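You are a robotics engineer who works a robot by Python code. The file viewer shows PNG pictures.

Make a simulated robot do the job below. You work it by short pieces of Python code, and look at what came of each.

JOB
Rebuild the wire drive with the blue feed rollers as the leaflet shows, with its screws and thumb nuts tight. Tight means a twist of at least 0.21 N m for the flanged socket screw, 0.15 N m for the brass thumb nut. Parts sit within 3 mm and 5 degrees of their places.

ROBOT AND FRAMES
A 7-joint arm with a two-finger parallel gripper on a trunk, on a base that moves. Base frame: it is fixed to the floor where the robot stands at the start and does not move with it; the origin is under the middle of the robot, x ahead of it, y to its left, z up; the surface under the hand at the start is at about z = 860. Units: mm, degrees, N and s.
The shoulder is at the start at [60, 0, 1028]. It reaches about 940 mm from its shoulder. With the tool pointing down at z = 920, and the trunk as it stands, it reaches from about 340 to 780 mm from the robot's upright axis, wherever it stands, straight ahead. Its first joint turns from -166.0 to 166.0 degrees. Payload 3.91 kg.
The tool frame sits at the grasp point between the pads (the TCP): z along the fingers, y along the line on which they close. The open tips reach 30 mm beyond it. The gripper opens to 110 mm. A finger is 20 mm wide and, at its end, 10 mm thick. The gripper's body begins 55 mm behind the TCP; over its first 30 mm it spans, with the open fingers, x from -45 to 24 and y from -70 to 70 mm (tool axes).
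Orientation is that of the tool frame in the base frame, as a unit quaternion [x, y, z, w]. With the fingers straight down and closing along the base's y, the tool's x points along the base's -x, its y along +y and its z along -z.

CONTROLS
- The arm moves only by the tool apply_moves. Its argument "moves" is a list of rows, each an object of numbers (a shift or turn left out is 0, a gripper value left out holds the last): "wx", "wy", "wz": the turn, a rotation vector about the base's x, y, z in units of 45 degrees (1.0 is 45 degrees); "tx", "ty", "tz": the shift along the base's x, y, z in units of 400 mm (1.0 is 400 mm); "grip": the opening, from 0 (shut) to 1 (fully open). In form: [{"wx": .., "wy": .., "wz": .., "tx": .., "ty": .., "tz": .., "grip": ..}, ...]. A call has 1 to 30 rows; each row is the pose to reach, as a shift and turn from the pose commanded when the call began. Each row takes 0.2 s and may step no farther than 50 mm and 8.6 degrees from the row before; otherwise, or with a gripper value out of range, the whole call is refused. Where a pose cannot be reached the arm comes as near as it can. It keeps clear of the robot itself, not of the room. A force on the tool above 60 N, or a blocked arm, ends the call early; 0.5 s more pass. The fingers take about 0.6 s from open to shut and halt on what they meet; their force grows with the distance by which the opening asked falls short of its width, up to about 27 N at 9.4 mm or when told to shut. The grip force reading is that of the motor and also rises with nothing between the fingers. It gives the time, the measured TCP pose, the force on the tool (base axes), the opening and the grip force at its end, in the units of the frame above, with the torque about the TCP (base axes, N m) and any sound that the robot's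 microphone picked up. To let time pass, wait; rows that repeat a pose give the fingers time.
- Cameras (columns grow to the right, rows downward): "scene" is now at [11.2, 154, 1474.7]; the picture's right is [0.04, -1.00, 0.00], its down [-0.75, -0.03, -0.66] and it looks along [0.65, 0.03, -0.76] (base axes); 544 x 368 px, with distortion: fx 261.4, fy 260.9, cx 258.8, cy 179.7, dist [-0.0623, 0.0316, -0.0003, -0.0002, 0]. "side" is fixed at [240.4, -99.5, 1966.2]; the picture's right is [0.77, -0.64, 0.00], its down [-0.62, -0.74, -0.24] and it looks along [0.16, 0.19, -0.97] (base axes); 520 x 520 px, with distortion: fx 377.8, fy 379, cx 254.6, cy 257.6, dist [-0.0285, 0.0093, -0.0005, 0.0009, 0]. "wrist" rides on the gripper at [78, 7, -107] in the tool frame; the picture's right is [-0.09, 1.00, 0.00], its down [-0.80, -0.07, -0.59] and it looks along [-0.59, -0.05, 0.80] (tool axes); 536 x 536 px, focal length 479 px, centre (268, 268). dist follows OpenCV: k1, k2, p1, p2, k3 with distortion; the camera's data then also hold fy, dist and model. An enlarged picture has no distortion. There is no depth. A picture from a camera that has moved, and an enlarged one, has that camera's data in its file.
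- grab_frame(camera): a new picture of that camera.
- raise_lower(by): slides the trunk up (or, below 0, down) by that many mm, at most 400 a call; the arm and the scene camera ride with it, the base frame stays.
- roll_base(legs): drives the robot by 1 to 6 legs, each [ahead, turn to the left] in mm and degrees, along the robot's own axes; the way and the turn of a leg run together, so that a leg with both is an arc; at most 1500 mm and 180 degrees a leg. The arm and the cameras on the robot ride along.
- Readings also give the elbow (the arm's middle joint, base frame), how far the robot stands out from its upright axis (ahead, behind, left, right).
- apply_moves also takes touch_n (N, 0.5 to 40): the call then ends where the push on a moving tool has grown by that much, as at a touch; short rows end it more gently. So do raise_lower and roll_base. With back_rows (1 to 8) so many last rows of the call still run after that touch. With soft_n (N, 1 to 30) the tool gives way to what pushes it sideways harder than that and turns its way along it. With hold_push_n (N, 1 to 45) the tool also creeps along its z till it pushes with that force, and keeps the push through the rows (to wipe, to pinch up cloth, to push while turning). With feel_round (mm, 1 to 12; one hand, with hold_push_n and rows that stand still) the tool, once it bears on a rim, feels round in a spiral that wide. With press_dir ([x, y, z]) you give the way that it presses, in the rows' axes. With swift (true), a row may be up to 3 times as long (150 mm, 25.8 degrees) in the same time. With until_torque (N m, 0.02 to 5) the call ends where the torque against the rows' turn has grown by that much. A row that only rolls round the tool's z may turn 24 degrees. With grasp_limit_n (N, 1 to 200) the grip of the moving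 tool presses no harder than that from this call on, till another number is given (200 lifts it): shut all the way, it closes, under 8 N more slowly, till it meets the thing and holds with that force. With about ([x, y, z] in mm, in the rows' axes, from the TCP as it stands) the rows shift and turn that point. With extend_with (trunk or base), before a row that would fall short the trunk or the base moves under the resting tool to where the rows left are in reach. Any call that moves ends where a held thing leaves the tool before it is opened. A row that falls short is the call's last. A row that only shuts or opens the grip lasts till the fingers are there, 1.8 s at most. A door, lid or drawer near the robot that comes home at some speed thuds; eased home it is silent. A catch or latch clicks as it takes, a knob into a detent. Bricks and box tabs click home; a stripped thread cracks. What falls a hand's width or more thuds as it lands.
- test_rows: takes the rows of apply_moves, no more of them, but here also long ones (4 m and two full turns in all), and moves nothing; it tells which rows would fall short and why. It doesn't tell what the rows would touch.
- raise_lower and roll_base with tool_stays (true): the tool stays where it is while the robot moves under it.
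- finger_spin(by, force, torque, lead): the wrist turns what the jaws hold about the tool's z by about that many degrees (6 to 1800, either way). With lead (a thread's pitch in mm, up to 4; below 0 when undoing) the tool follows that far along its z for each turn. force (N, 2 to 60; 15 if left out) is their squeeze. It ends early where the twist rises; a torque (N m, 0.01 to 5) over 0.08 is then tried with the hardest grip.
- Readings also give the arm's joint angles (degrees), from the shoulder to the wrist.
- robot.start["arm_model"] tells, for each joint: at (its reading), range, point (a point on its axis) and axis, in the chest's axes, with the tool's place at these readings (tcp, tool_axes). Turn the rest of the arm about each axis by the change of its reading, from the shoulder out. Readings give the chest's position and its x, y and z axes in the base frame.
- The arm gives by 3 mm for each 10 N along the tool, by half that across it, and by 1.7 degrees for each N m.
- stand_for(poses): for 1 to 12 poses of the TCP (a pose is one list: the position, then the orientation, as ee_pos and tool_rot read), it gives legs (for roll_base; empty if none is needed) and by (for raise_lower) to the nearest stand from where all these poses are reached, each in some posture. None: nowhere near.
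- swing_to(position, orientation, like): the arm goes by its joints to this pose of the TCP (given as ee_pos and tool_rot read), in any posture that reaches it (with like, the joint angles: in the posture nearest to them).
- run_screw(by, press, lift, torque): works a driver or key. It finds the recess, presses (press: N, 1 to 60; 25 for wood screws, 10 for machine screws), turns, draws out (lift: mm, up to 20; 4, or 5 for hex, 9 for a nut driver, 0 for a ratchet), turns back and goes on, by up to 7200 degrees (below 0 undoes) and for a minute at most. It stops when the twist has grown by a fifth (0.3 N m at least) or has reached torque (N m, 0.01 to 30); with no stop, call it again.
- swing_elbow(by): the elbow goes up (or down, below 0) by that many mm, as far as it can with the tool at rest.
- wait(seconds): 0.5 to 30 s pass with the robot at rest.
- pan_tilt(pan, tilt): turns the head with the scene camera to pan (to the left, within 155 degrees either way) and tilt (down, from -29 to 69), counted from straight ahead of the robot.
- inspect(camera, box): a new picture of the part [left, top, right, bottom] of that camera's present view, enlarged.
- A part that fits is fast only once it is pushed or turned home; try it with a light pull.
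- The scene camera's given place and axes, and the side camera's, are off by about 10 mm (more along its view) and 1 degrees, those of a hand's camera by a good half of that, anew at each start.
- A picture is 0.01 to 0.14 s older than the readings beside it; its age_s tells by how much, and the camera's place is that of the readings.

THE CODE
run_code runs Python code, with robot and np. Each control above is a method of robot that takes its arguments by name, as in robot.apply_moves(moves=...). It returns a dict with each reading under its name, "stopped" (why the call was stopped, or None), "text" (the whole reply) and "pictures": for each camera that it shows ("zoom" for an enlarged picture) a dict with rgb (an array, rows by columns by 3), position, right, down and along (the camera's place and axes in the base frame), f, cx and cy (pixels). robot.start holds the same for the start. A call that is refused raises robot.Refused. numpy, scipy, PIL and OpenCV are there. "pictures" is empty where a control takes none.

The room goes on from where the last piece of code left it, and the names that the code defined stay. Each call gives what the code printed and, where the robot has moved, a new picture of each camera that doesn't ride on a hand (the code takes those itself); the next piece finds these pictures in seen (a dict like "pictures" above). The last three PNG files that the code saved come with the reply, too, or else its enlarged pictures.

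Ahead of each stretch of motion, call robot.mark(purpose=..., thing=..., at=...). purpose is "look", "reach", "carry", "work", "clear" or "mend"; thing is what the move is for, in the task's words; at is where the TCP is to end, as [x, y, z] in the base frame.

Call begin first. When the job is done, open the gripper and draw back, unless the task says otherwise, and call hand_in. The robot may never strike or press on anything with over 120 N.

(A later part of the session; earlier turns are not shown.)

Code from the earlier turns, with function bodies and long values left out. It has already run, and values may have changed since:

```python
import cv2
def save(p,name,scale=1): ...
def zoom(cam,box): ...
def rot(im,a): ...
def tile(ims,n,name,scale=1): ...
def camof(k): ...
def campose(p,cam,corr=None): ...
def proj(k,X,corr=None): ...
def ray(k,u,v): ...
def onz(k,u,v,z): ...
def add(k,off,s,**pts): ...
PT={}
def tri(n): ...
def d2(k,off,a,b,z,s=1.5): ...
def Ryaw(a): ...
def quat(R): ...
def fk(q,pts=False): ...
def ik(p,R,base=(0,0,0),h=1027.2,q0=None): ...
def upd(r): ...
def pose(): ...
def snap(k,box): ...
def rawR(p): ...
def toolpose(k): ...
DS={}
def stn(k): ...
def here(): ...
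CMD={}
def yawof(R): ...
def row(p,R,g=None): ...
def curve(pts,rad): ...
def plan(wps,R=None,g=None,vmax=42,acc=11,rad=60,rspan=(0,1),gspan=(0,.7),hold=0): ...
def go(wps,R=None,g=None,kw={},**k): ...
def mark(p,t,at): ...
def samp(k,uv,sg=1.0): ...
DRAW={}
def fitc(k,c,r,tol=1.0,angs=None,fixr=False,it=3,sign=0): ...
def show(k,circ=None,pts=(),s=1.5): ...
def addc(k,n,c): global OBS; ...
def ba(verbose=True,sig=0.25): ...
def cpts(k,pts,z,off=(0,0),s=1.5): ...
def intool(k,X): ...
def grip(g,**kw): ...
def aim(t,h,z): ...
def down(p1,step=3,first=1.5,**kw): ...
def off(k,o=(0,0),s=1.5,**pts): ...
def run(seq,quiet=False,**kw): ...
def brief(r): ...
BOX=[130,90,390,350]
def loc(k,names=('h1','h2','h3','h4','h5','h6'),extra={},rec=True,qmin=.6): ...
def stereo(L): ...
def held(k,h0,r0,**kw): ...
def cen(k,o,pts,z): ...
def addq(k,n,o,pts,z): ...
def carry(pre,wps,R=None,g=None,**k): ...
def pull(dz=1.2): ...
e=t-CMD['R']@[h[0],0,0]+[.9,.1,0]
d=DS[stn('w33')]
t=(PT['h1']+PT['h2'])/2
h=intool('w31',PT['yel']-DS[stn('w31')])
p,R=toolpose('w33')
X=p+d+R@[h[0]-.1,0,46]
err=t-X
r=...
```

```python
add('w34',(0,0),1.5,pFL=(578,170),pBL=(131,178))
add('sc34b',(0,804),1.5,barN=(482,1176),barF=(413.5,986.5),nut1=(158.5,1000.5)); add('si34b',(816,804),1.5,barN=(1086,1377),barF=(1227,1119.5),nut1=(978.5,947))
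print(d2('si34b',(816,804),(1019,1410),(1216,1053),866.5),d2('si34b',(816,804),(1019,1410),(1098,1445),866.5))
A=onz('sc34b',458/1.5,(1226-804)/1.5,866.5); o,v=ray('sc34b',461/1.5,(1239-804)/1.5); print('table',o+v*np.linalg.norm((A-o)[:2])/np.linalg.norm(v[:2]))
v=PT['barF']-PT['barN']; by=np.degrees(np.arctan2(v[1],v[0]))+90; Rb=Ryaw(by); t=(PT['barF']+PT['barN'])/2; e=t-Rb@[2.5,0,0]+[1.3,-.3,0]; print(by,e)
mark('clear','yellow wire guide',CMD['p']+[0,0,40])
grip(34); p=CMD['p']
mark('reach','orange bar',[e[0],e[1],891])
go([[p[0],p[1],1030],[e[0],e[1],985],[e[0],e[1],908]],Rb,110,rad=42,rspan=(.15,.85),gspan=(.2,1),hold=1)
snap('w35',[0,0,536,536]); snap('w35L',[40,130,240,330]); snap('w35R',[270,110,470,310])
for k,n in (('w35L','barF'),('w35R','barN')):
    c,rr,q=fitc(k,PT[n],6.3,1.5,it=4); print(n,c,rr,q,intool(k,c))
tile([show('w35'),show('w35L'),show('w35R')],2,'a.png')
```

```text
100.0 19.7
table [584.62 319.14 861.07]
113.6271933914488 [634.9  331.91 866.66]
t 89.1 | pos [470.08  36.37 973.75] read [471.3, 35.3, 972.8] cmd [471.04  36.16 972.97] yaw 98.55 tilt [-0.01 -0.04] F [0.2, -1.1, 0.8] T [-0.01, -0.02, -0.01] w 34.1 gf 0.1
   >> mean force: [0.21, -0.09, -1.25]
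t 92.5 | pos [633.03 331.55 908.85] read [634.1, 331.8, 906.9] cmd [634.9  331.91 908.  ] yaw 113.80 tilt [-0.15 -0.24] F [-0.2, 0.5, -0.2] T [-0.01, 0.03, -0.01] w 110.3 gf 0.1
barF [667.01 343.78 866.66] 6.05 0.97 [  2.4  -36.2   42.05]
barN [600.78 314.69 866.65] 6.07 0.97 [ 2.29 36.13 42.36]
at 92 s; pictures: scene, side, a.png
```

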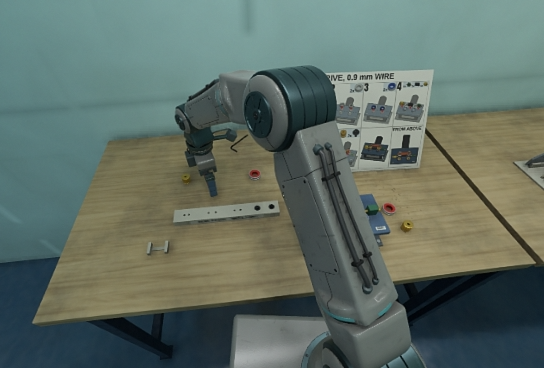

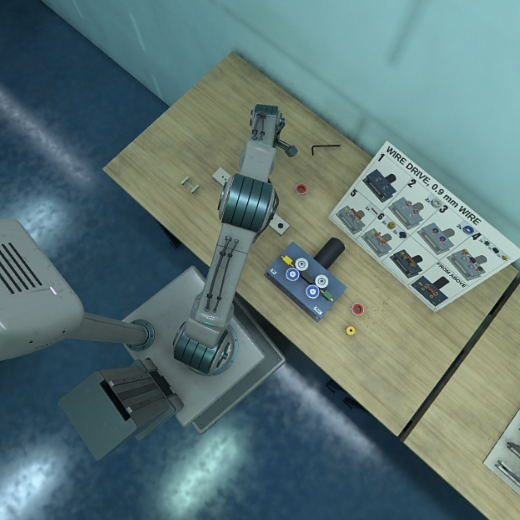

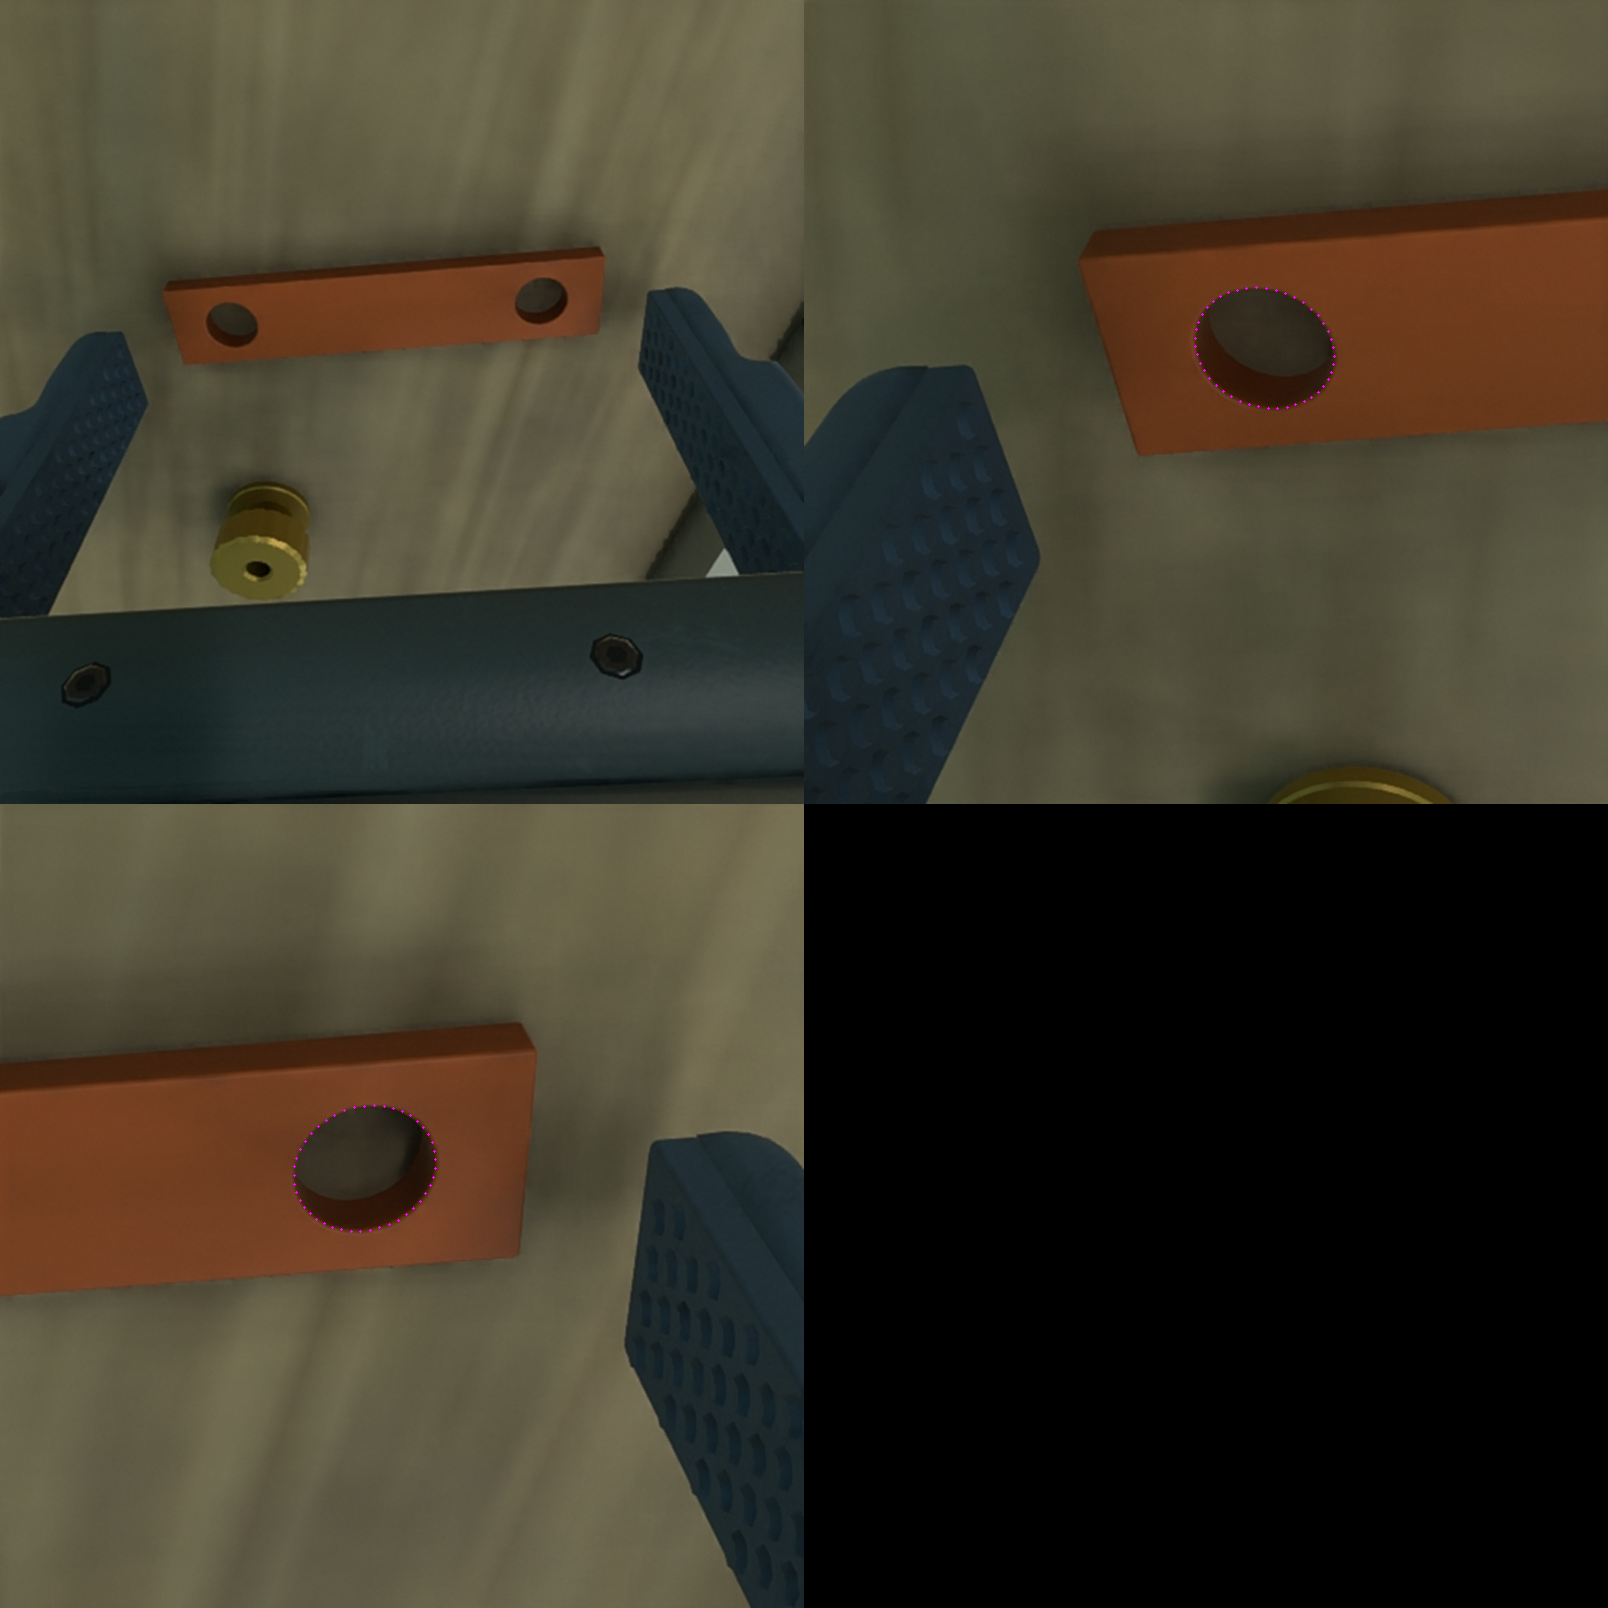

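```python
for k,n in (('w35L','barF'),('w35R','barN')): addc(k,n,DRAW[k][-1][0])
add('w35',(0,0),1.5,nut1=(258,571))
r=down(CMD['p']+[0,0,-20],first=4,step=2.5,touch_n=2.5)
p=CMD['p']+[0,0,.6]
r=run([(p,CMD['R'],None),(p,CMD['R'],0)])
snap('w36',[0,0,536,536]); snap('w36L',[40,130,240,330]); snap('w36R',[270,110,470,310])
HB={}
for k,n in (('w36L','barF'),('w36R','barN')):
    c,rr,q=fitc(k,PT[n],6.05,1.8,it=4); HB[n]=intool(k,c); print(n,c,rr,q,intool(k,c))
tile([show('w36L'),show('w36R')],2,'a.png')
```

```text
t 94.7 | pos [633.44 333.23 889.76] read [634.2, 331.9, 890.1] cmd [634.9  331.91 889.93] yaw 113.84 tilt [-0.01 -0.19] F [0.0, -0.5, 1.8] T [0.0, -0.02, -0.03] w 110.2 gf 0.0
   >> stopped in row 8: the force on the tool changed by as much as was asked; the commanded pose now lies on the row's line, as far along as the tool got
t 95.9 | pos [633.59 332.65 890.02] read [634.6, 332.5, 890.4] cmd [634.9  331.91 890.53] yaw 113.83 tilt [-0.04 -0.23] F [0.0, -0.7, 0.1] T [0.01, 0.02, 0.01] w 99.1 gf 27.0
barF [667.62 344.14 866.66] 6.01 0.99 [  3.15 -35.82  23.28]
barN [601.93 315.18 866.65] 6.02 0.93 [ 3.11 35.97 23.46]
at 96 s; pictures: scene, side, a.png
```

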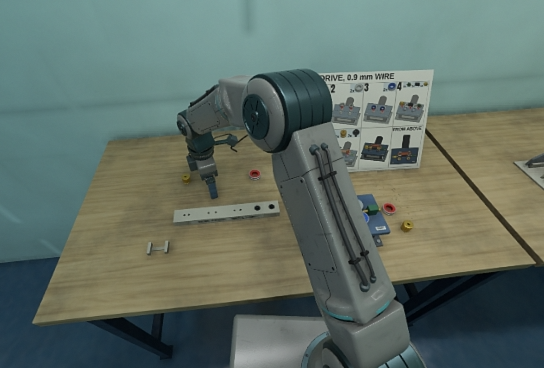

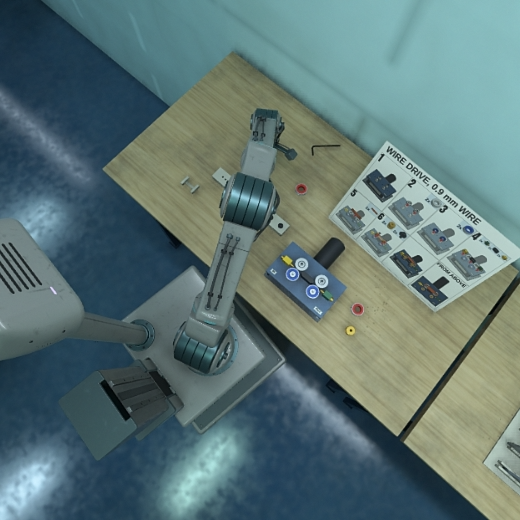

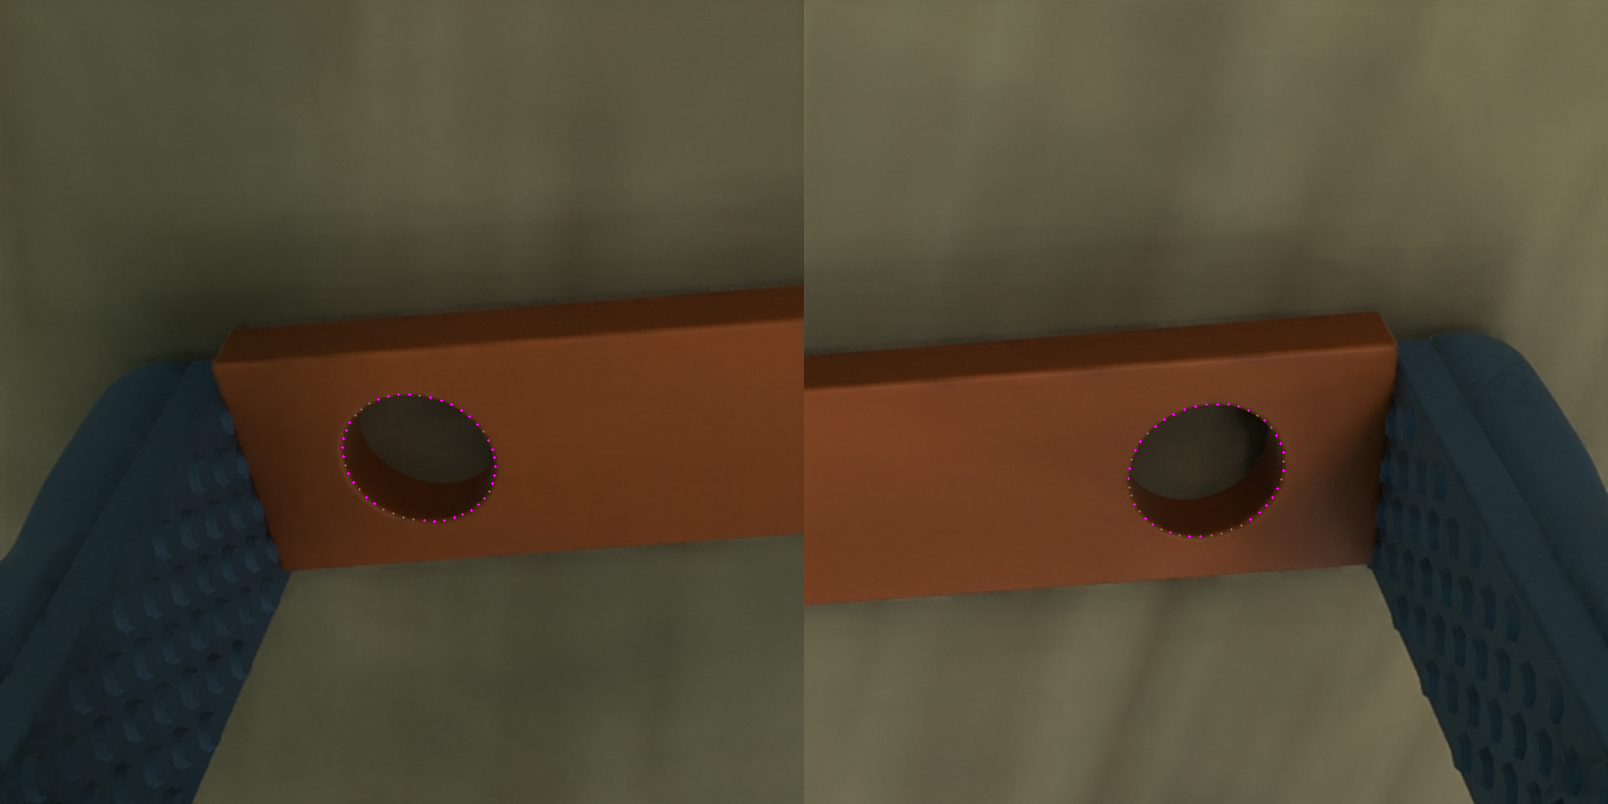

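```python
t=(PT['pBL']+PT['pBR'])/2; p=CMD['p']; R=Ryaw(8.27); e=t-R@[2.8,0,0]+[.9,.5,0]
mark('carry','orange bar',[e[0],e[1],979])
r=carry([4],[[p[0],p[1],985],[e[0],e[1],1050],[e[0],e[1],989]],R,rad=42,rspan=(.1,.88),hold=1)
snap('w37',[0,0,536,536]); snap('w37L',[40,130,240,330]); snap('w37R',[270,110,470,310]); snap('w37T',[50,0,450,400])
p,R=toolpose('w37'); HB={}
for k,n,y in (('w37L','R',-36),('w37R','L',36)):
    c,rr,q=fitc(k,p+R@[2.8,y,23.95],6.03,.6,it=3); HB[n]=c; print(n,c,rr,q,intool(k,c))
tile([show('w37T',pts=[PT['pFL'],PT['pFR']]),show('w37'),show('w37L',pts=[PT['pBR']]),show('w37R',pts=[PT['pBL']])],2,'a.png')
```

```text
t 100.4 | pos [502.73 -33.33 989.69] read [502.7, -31.9, 989.2] cmd [502.79 -32.22 989.  ] yaw 8.25 tilt [-0.07 -0.17] F [0.1, -0.3, -0.2] T [-0.01, -0.04, 0.0] w 99.1 gf 27.4
R [505.17 -69.5  965.84] 6.01 0.98 [  2.74 -36.08  23.95]
L [494.72   1.86 965.64] 5.98 0.9 [ 2.84 36.04 23.95]
at 100 s; pictures: scene, side, a.png
```

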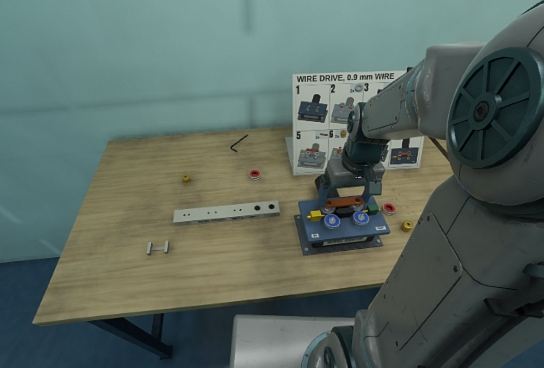

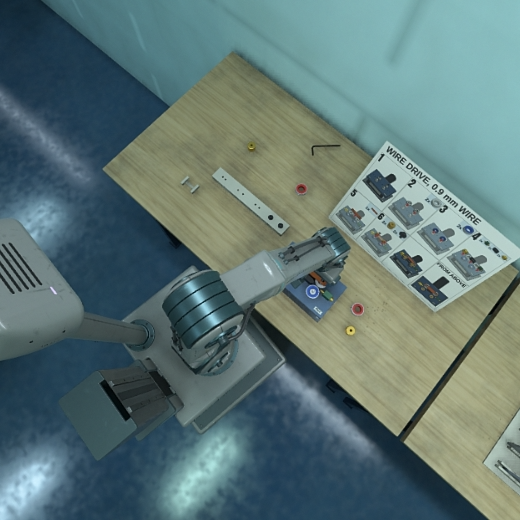

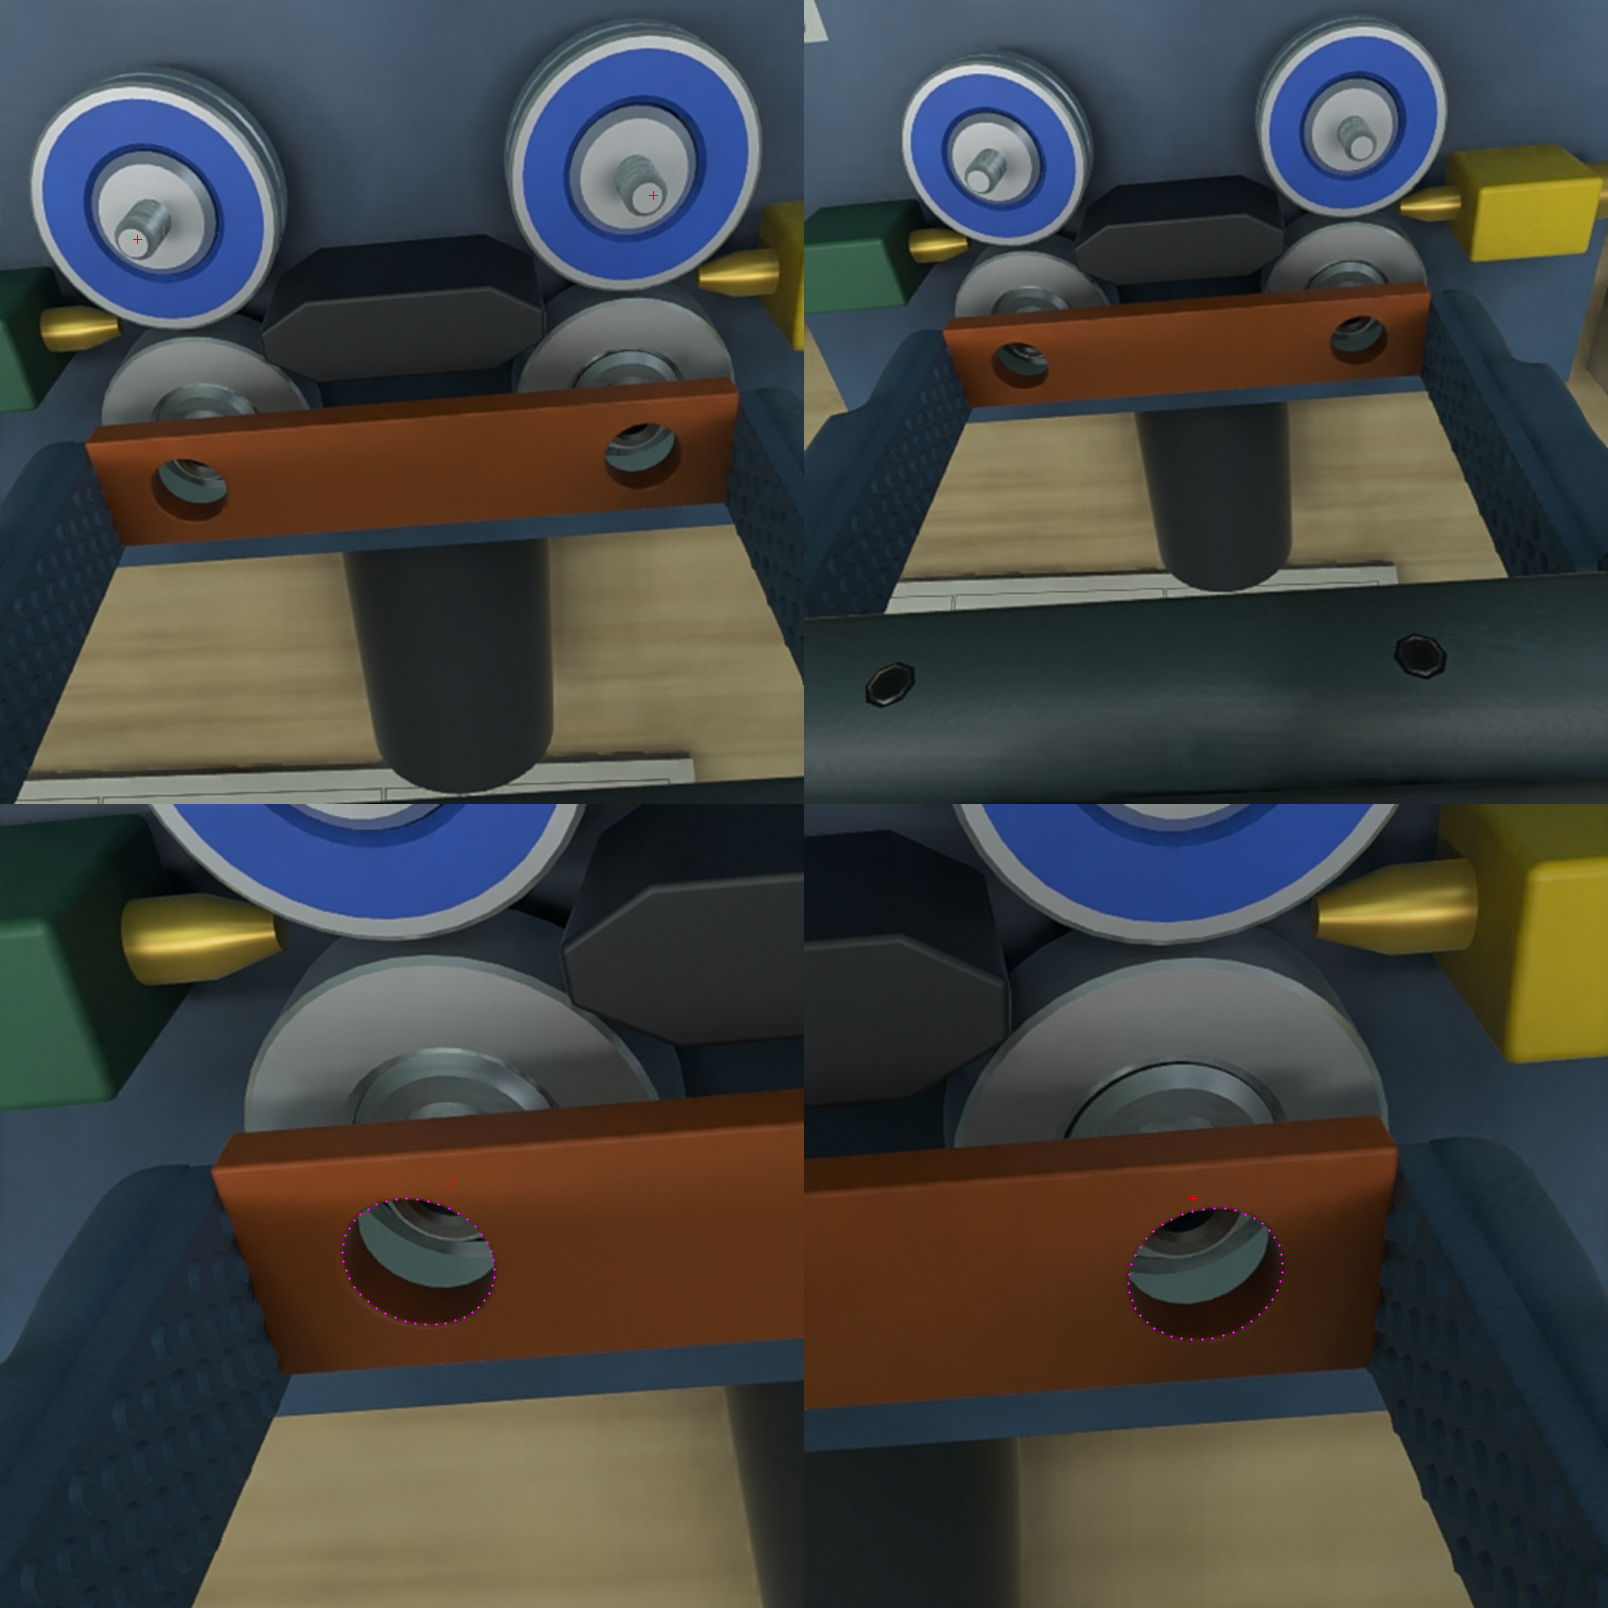

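```python
ex={}
for n,uv in (('pFR',(133.5,243.5)),('pFL',(648.5,199))):
    c,rr,q=fitc('w37T',onz('w37T',uv[0]/1.5,uv[1]/1.5,PT[n][2]),2.05,.4); ex[n]=proj('w37T',c)*1.5; print(n,ex[n],rr,q)
d=loc('w37T',names=(),extra=ex)
eL=PT['pBL']-HB['L']-d; eR=PT['pBR']-HB['R']-d; print(eL,eR); err=(eL+eR)/2
assert np.abs(err[:2]).max()<2.5 and abs(eL[0]-eR[0])<.5
r=down(CMD['p']+[err[0]+.1,err[1],-13],first=.7,step=2.5,touch_n=5)
tile([snap('w38L',[40,130,240,330]),snap('w38R',[270,110,470,310]),snap('sc38',[310,185,380,232])],2,'a.png',1.5)
```

```text
pFR [133.32 243.13] 1.99 0.97
pFL [647.19 198.01] 1.99 0.99
true-read [-0.51  0.72  0.15] rms 0.26592572173096907
[ -0.32   0.03 -11.08] [ -0.3   -0.07 -11.24]
t 102.4 | pos [500.49 -31.81 978.57] read [502.2, -31.9, 979.7] cmd [502.58 -32.24 979.15] yaw 8.29 tilt [-0.09 -0.13] F [0.3, 0.0, 0.9] T [0.06, 0.03, 0.01] w 99.1 gf 26.9
   >> stopped in row 6: the force on the tool changed by as much as was asked; the commanded pose now lies on the row's line, as far along as the tool got
at 102 s; pictures: scene, side, a.png
```

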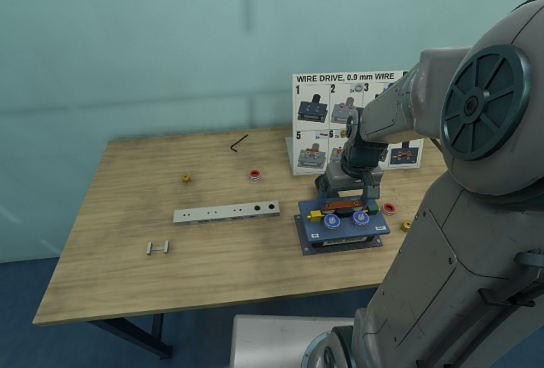

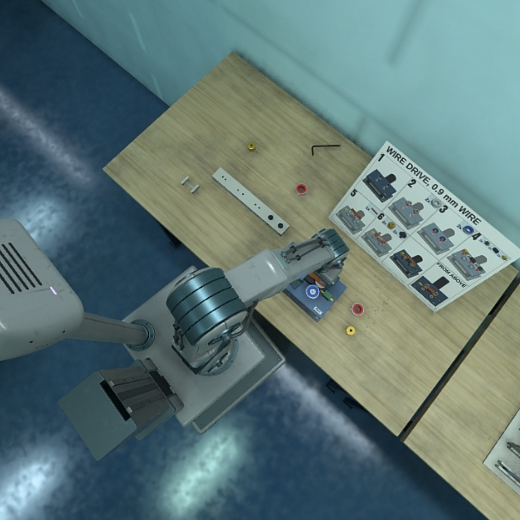

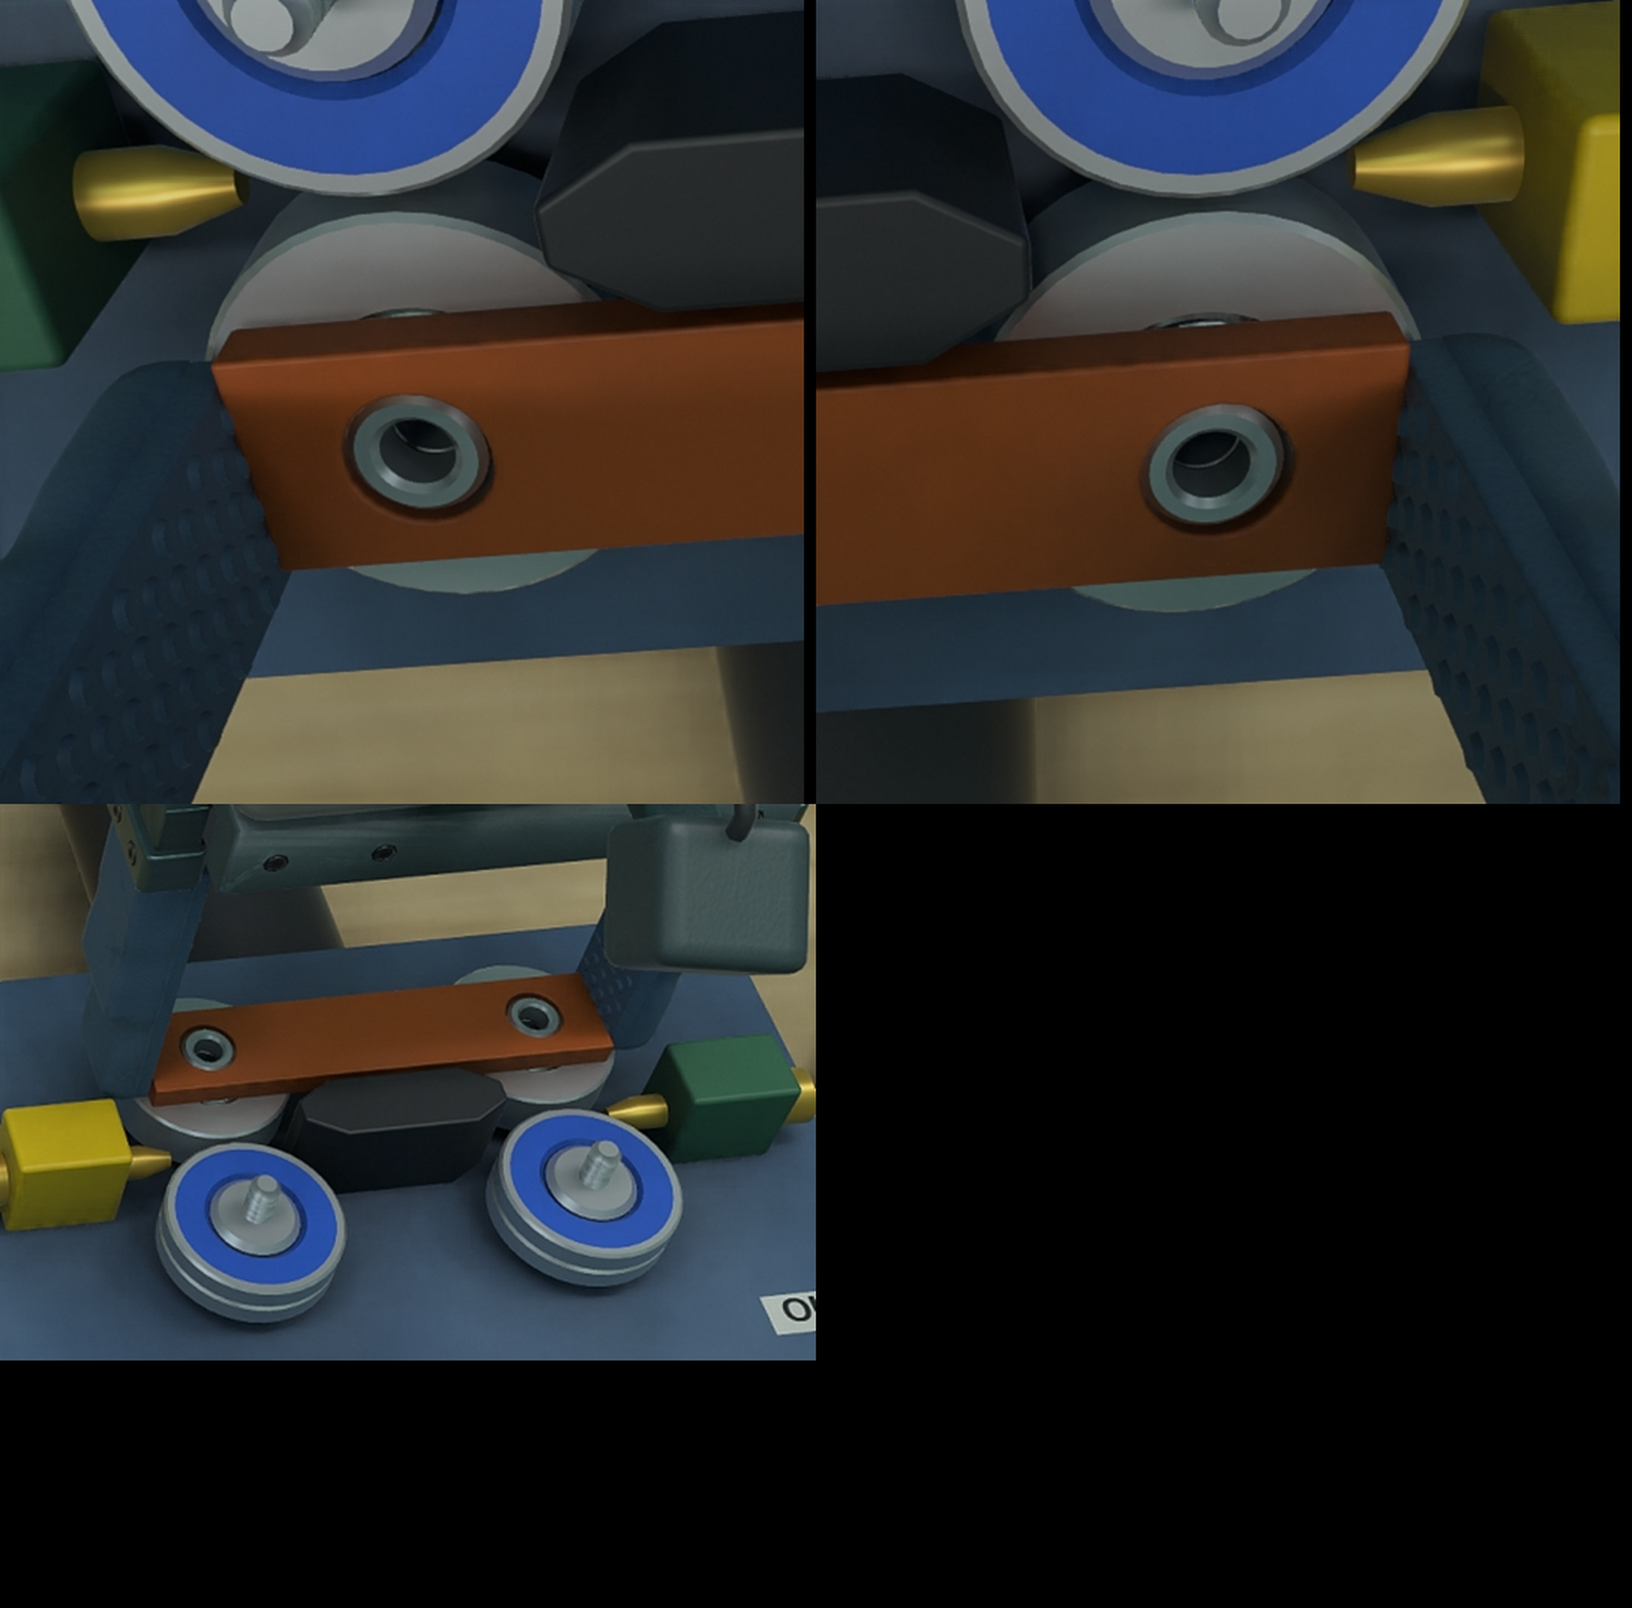

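```python
add('w38L',(0,0),1.5,pBR=(417,457.5),pFR=(261,24)); add('w38R',(816,0),1.5,pBL=(1213,469))
mark('clear','orange bar',CMD['p']+[0,0,40])
grip(110); p=CMD['p']; t=PT['nut2']; e=t+[.9,.8,0]
mark('reach','brass thumb nut',[e[0],e[1],901])
go([[p[0],p[1],1035],[e[0],e[1],1025],[e[0],e[1],925]],None,44,rad=42,gspan=(.25,1),hold=1)
snap('w39',BOX); snap('w39b',[0,0,536,536])
c,rr,q=fitc('w39',t,3.6,1.5,it=4); print(c,rr,q,intool('w39',c))
tile([show('w39'),show('w39b',pts=[PT['cFR'],PT['cBR'],PT['red2']]),cv2.resize(snap('sc39',[300,185,390,246]),None,fx=1.5,fy=1.5)],2,'a.png')
```

```text
t 102.8 | pos [501.29 -33.28 979.42] read [503.2, -32.4, 978.9] cmd [502.58 -32.24 979.15] yaw 8.31 tilt [ 0.02 -0.08] F [0.0, 0.6, -0.2] T [0.0, 0.02, -0.05] w 110.2 gf 0.0
   >> mean force: [-0.15, -0.24, 0.58]
t 105.6 | pos [ 491.85 -224.88  924.95] read [491.0, -225.1, 923.8] cmd [ 492.19 -224.07  925.  ] yaw 8.50 tilt [0.11 0.05] F [0.8, 0.0, 0.1] T [0.0, -0.01, 0.02] w 43.7 gf 0.0
[ 491.3  -223.69  883.38] 3.41 0.69 [ 0.46  1.24 41.57]
at 106 s; pictures: scene, side, a.png
```

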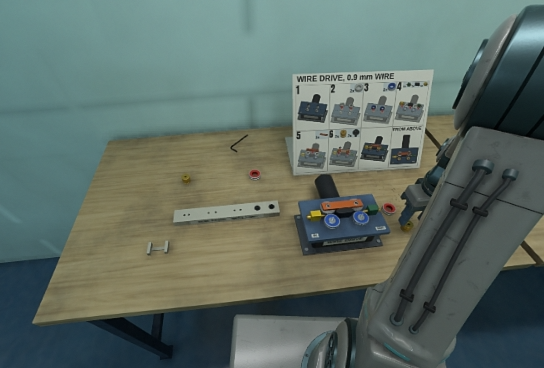

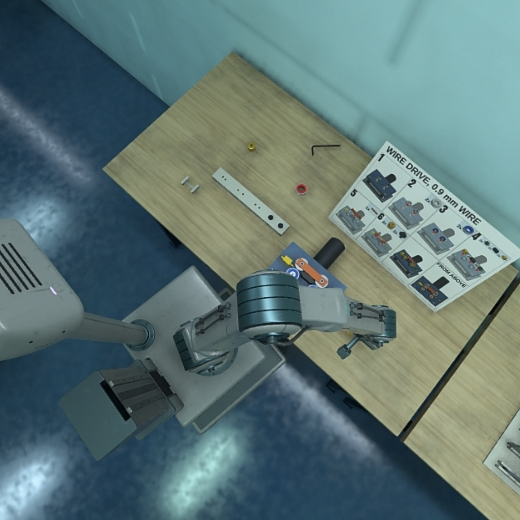

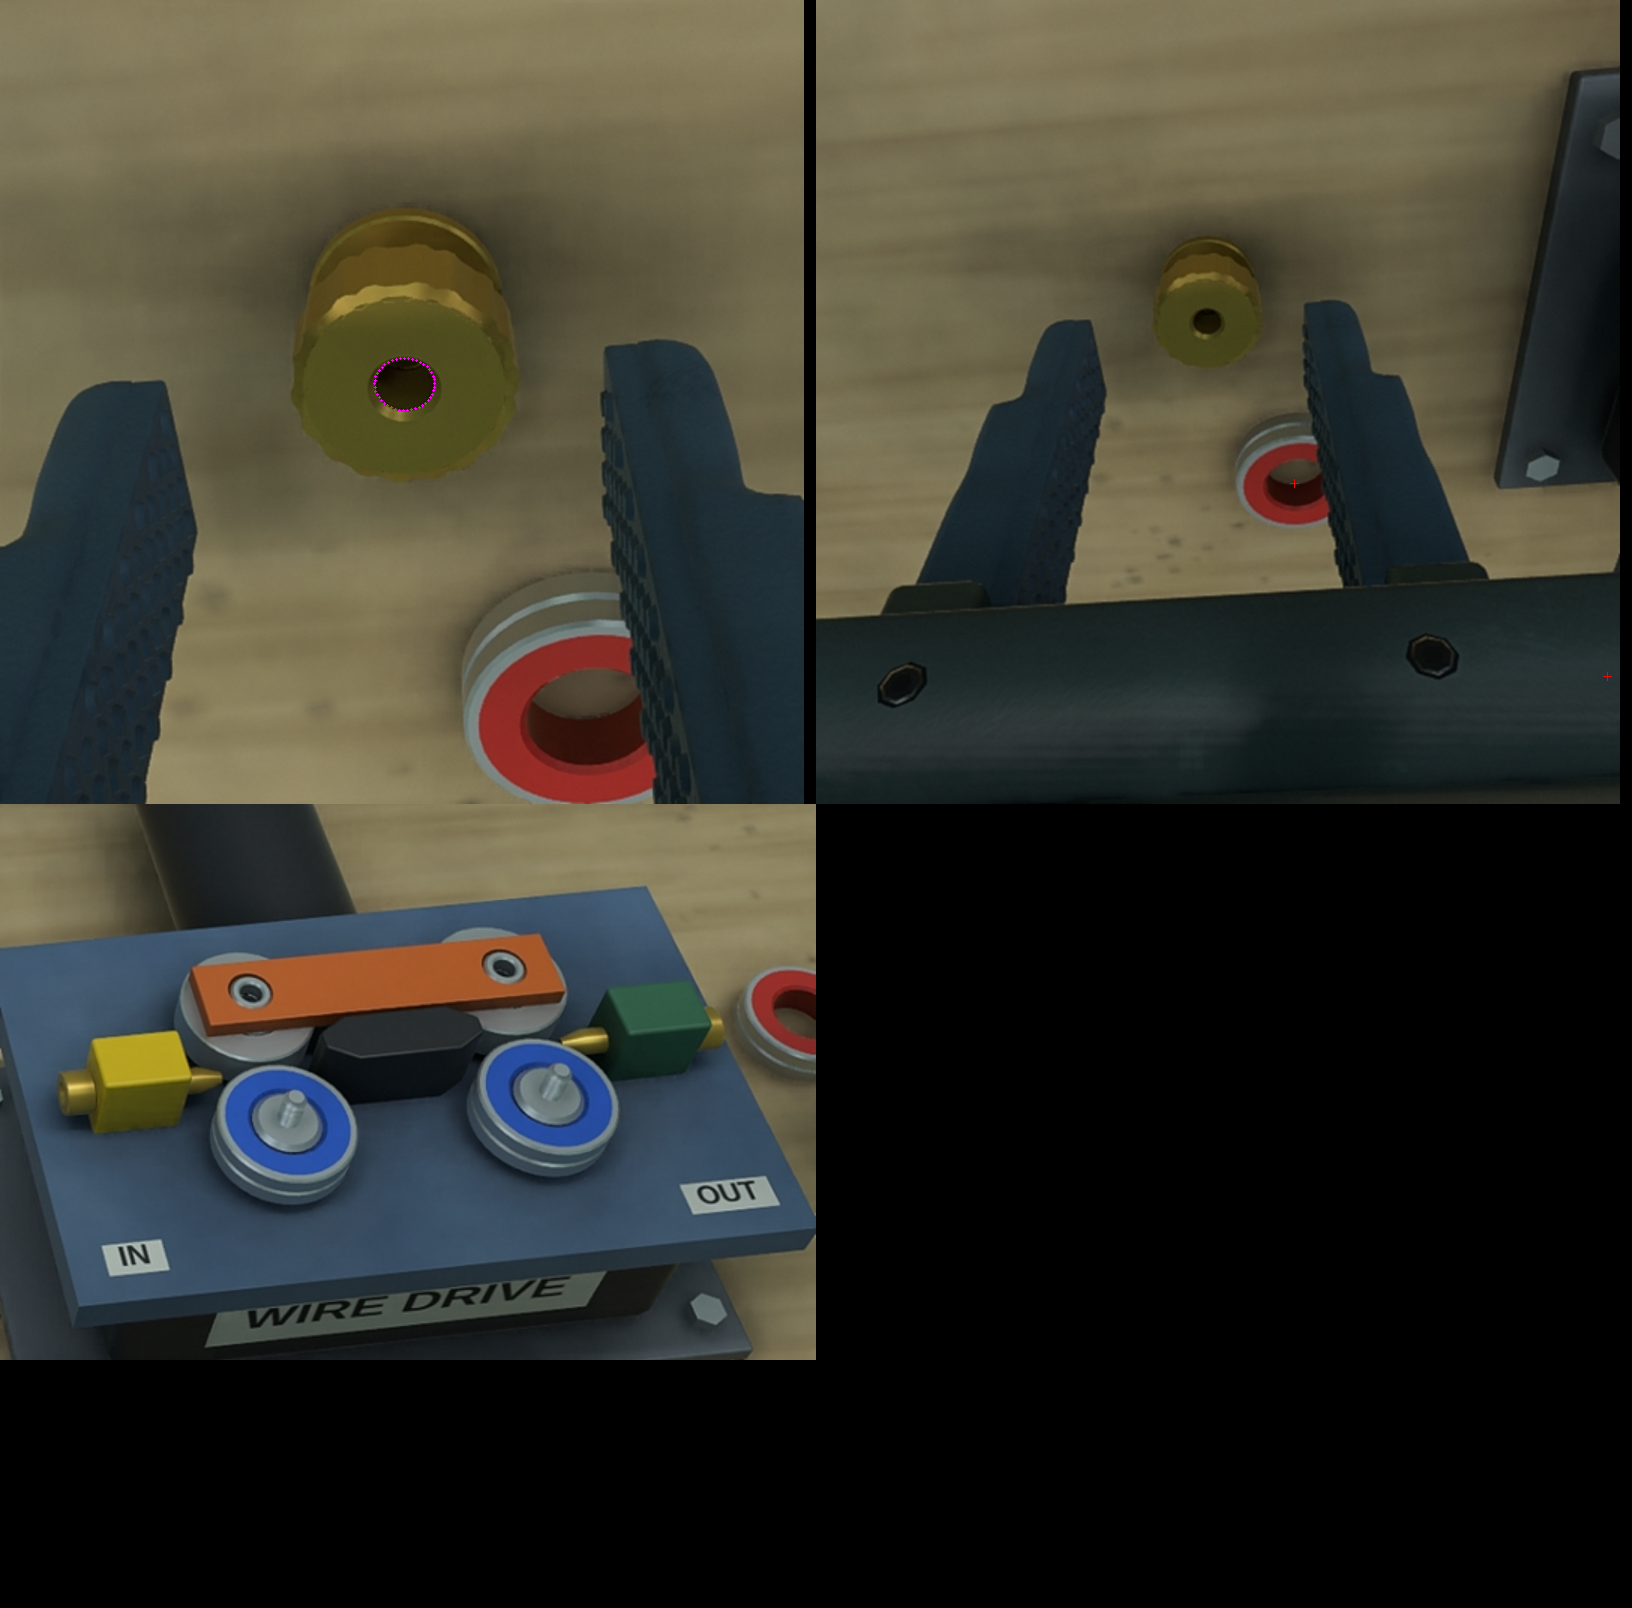

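```python
c,rr=cpts('w39',[(404.5,357),(368,389),(404.5,422),(441,389)],883.4+.4); h=intool('w39',c); print(rr,h); addc('w39','nut2',c)
p=CMD['p']+CMD['R']@[h[0],h[1],0]; p[2]=901.5
go([p],acc=7,hold=1)
a=snap('w40',[190,170,320,300])
r=grip(0)
tile([a,snap('w41',[190,170,320,300])],2,'a.png',1.5)
```

```text
4.181885279716335 [ 0.    1.17 41.16]
t 106.8 | pos [ 491.22 -223.88  901.39] read [492.2, -223.4, 901.1] cmd [ 492.02 -222.91  901.5 ] yaw 8.30 tilt [0.14 0.04] F [0.4, 0.7, 0.7] T [-0.04, 0.01, 0.0] w 43.7 gf 0.0
t 107.4 | pos [ 491.19 -223.77  901.67] read [492.2, -223.3, 901.3] cmd [ 492.02 -222.91  901.5 ] yaw 8.30 tilt [0.12 0.05] F [-0.4, -0.4, 0.6] T [0.03, 0.03, 0.0] w 25.0 gf 26.8
   >> mean force: [-0.44, 0.19, 0.11]
at 107 s; pictures: scene, side, a.png
```

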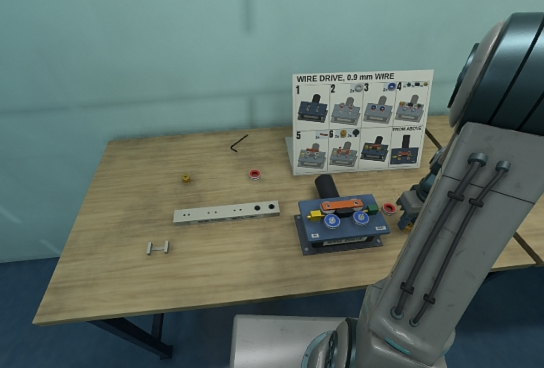

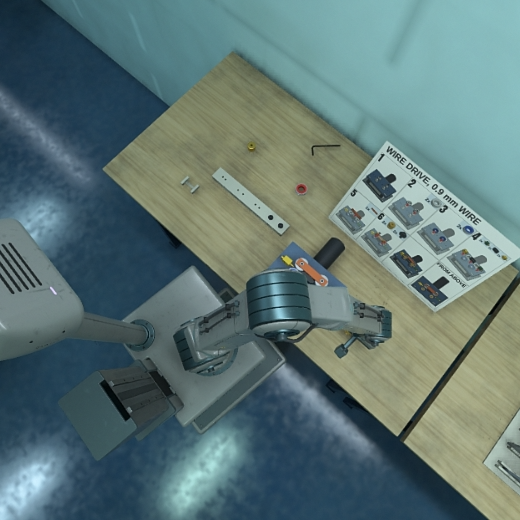

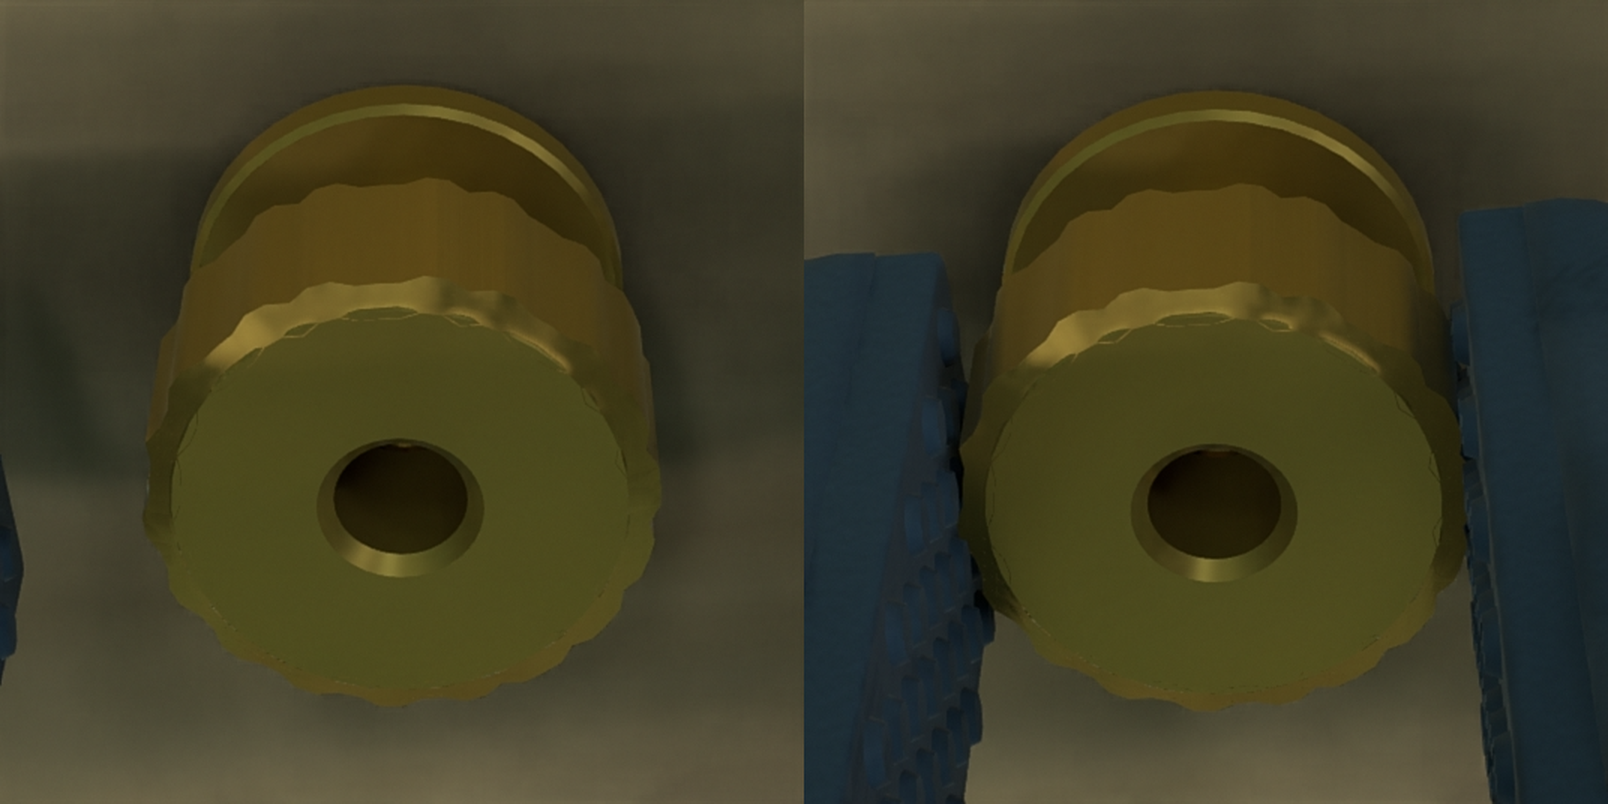

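```python
c,rr=cpts('w41',[(1214,444),(1131,513),(1214,583),(1298,513)],883.5,(804,0)); h=intool('w41',c); print(rr,h)
t=PT['pFR']; p=CMD['p']; e=t-CMD['R']@[h[0],h[1],0]+[.8,.7,0]
mark('carry','brass thumb nut',[e[0],e[1],1000])
r=carry([5],[[p[0],p[1],1040],[e[0],e[1],1045],[e[0],e[1],1006]],rad=40,hold=1)
snap('w42',BOX); snap('w42b',[0,0,536,536]); snap('sc42',[335,190,395,231])
p,R=toolpose('w42'); c,rr,q=fitc('w42',p+R@h,4.2,.4); print(intool('w42',c),rr,q)
tile([show('w42',pts=[PT['pBR']]),show('w42b',pts=[PT[n] for n in ('pFL','pBL','pBR','cFR','cBR')]),show('sc42',[(c+[0,0,-23.4],12),(c,4.2)],[PT['pFR']])],2,'a.png')
print(r['joint angles'])
```

```text
4.225284989578175 [ 0.05 -0.03 18.17]
t 110.3 | pos [ 467.43  -73.21 1006.23] read [466.2, -72.9, 1006.4] cmd [ 467.5   -73.57 1006.  ] yaw 8.34 tilt [0.09 0.05] F [0.1, 0.6, -1.1] T [-0.02, -0.03, -0.02] w 25.0 gf 26.6
[ 0.01 -0.06 18.17] 4.19 0.83
[1.6, -1.4, -11.5, 131.7, -0.3, 49.6, -21.3]
at 110 s; pictures: scene, side, a.png
```

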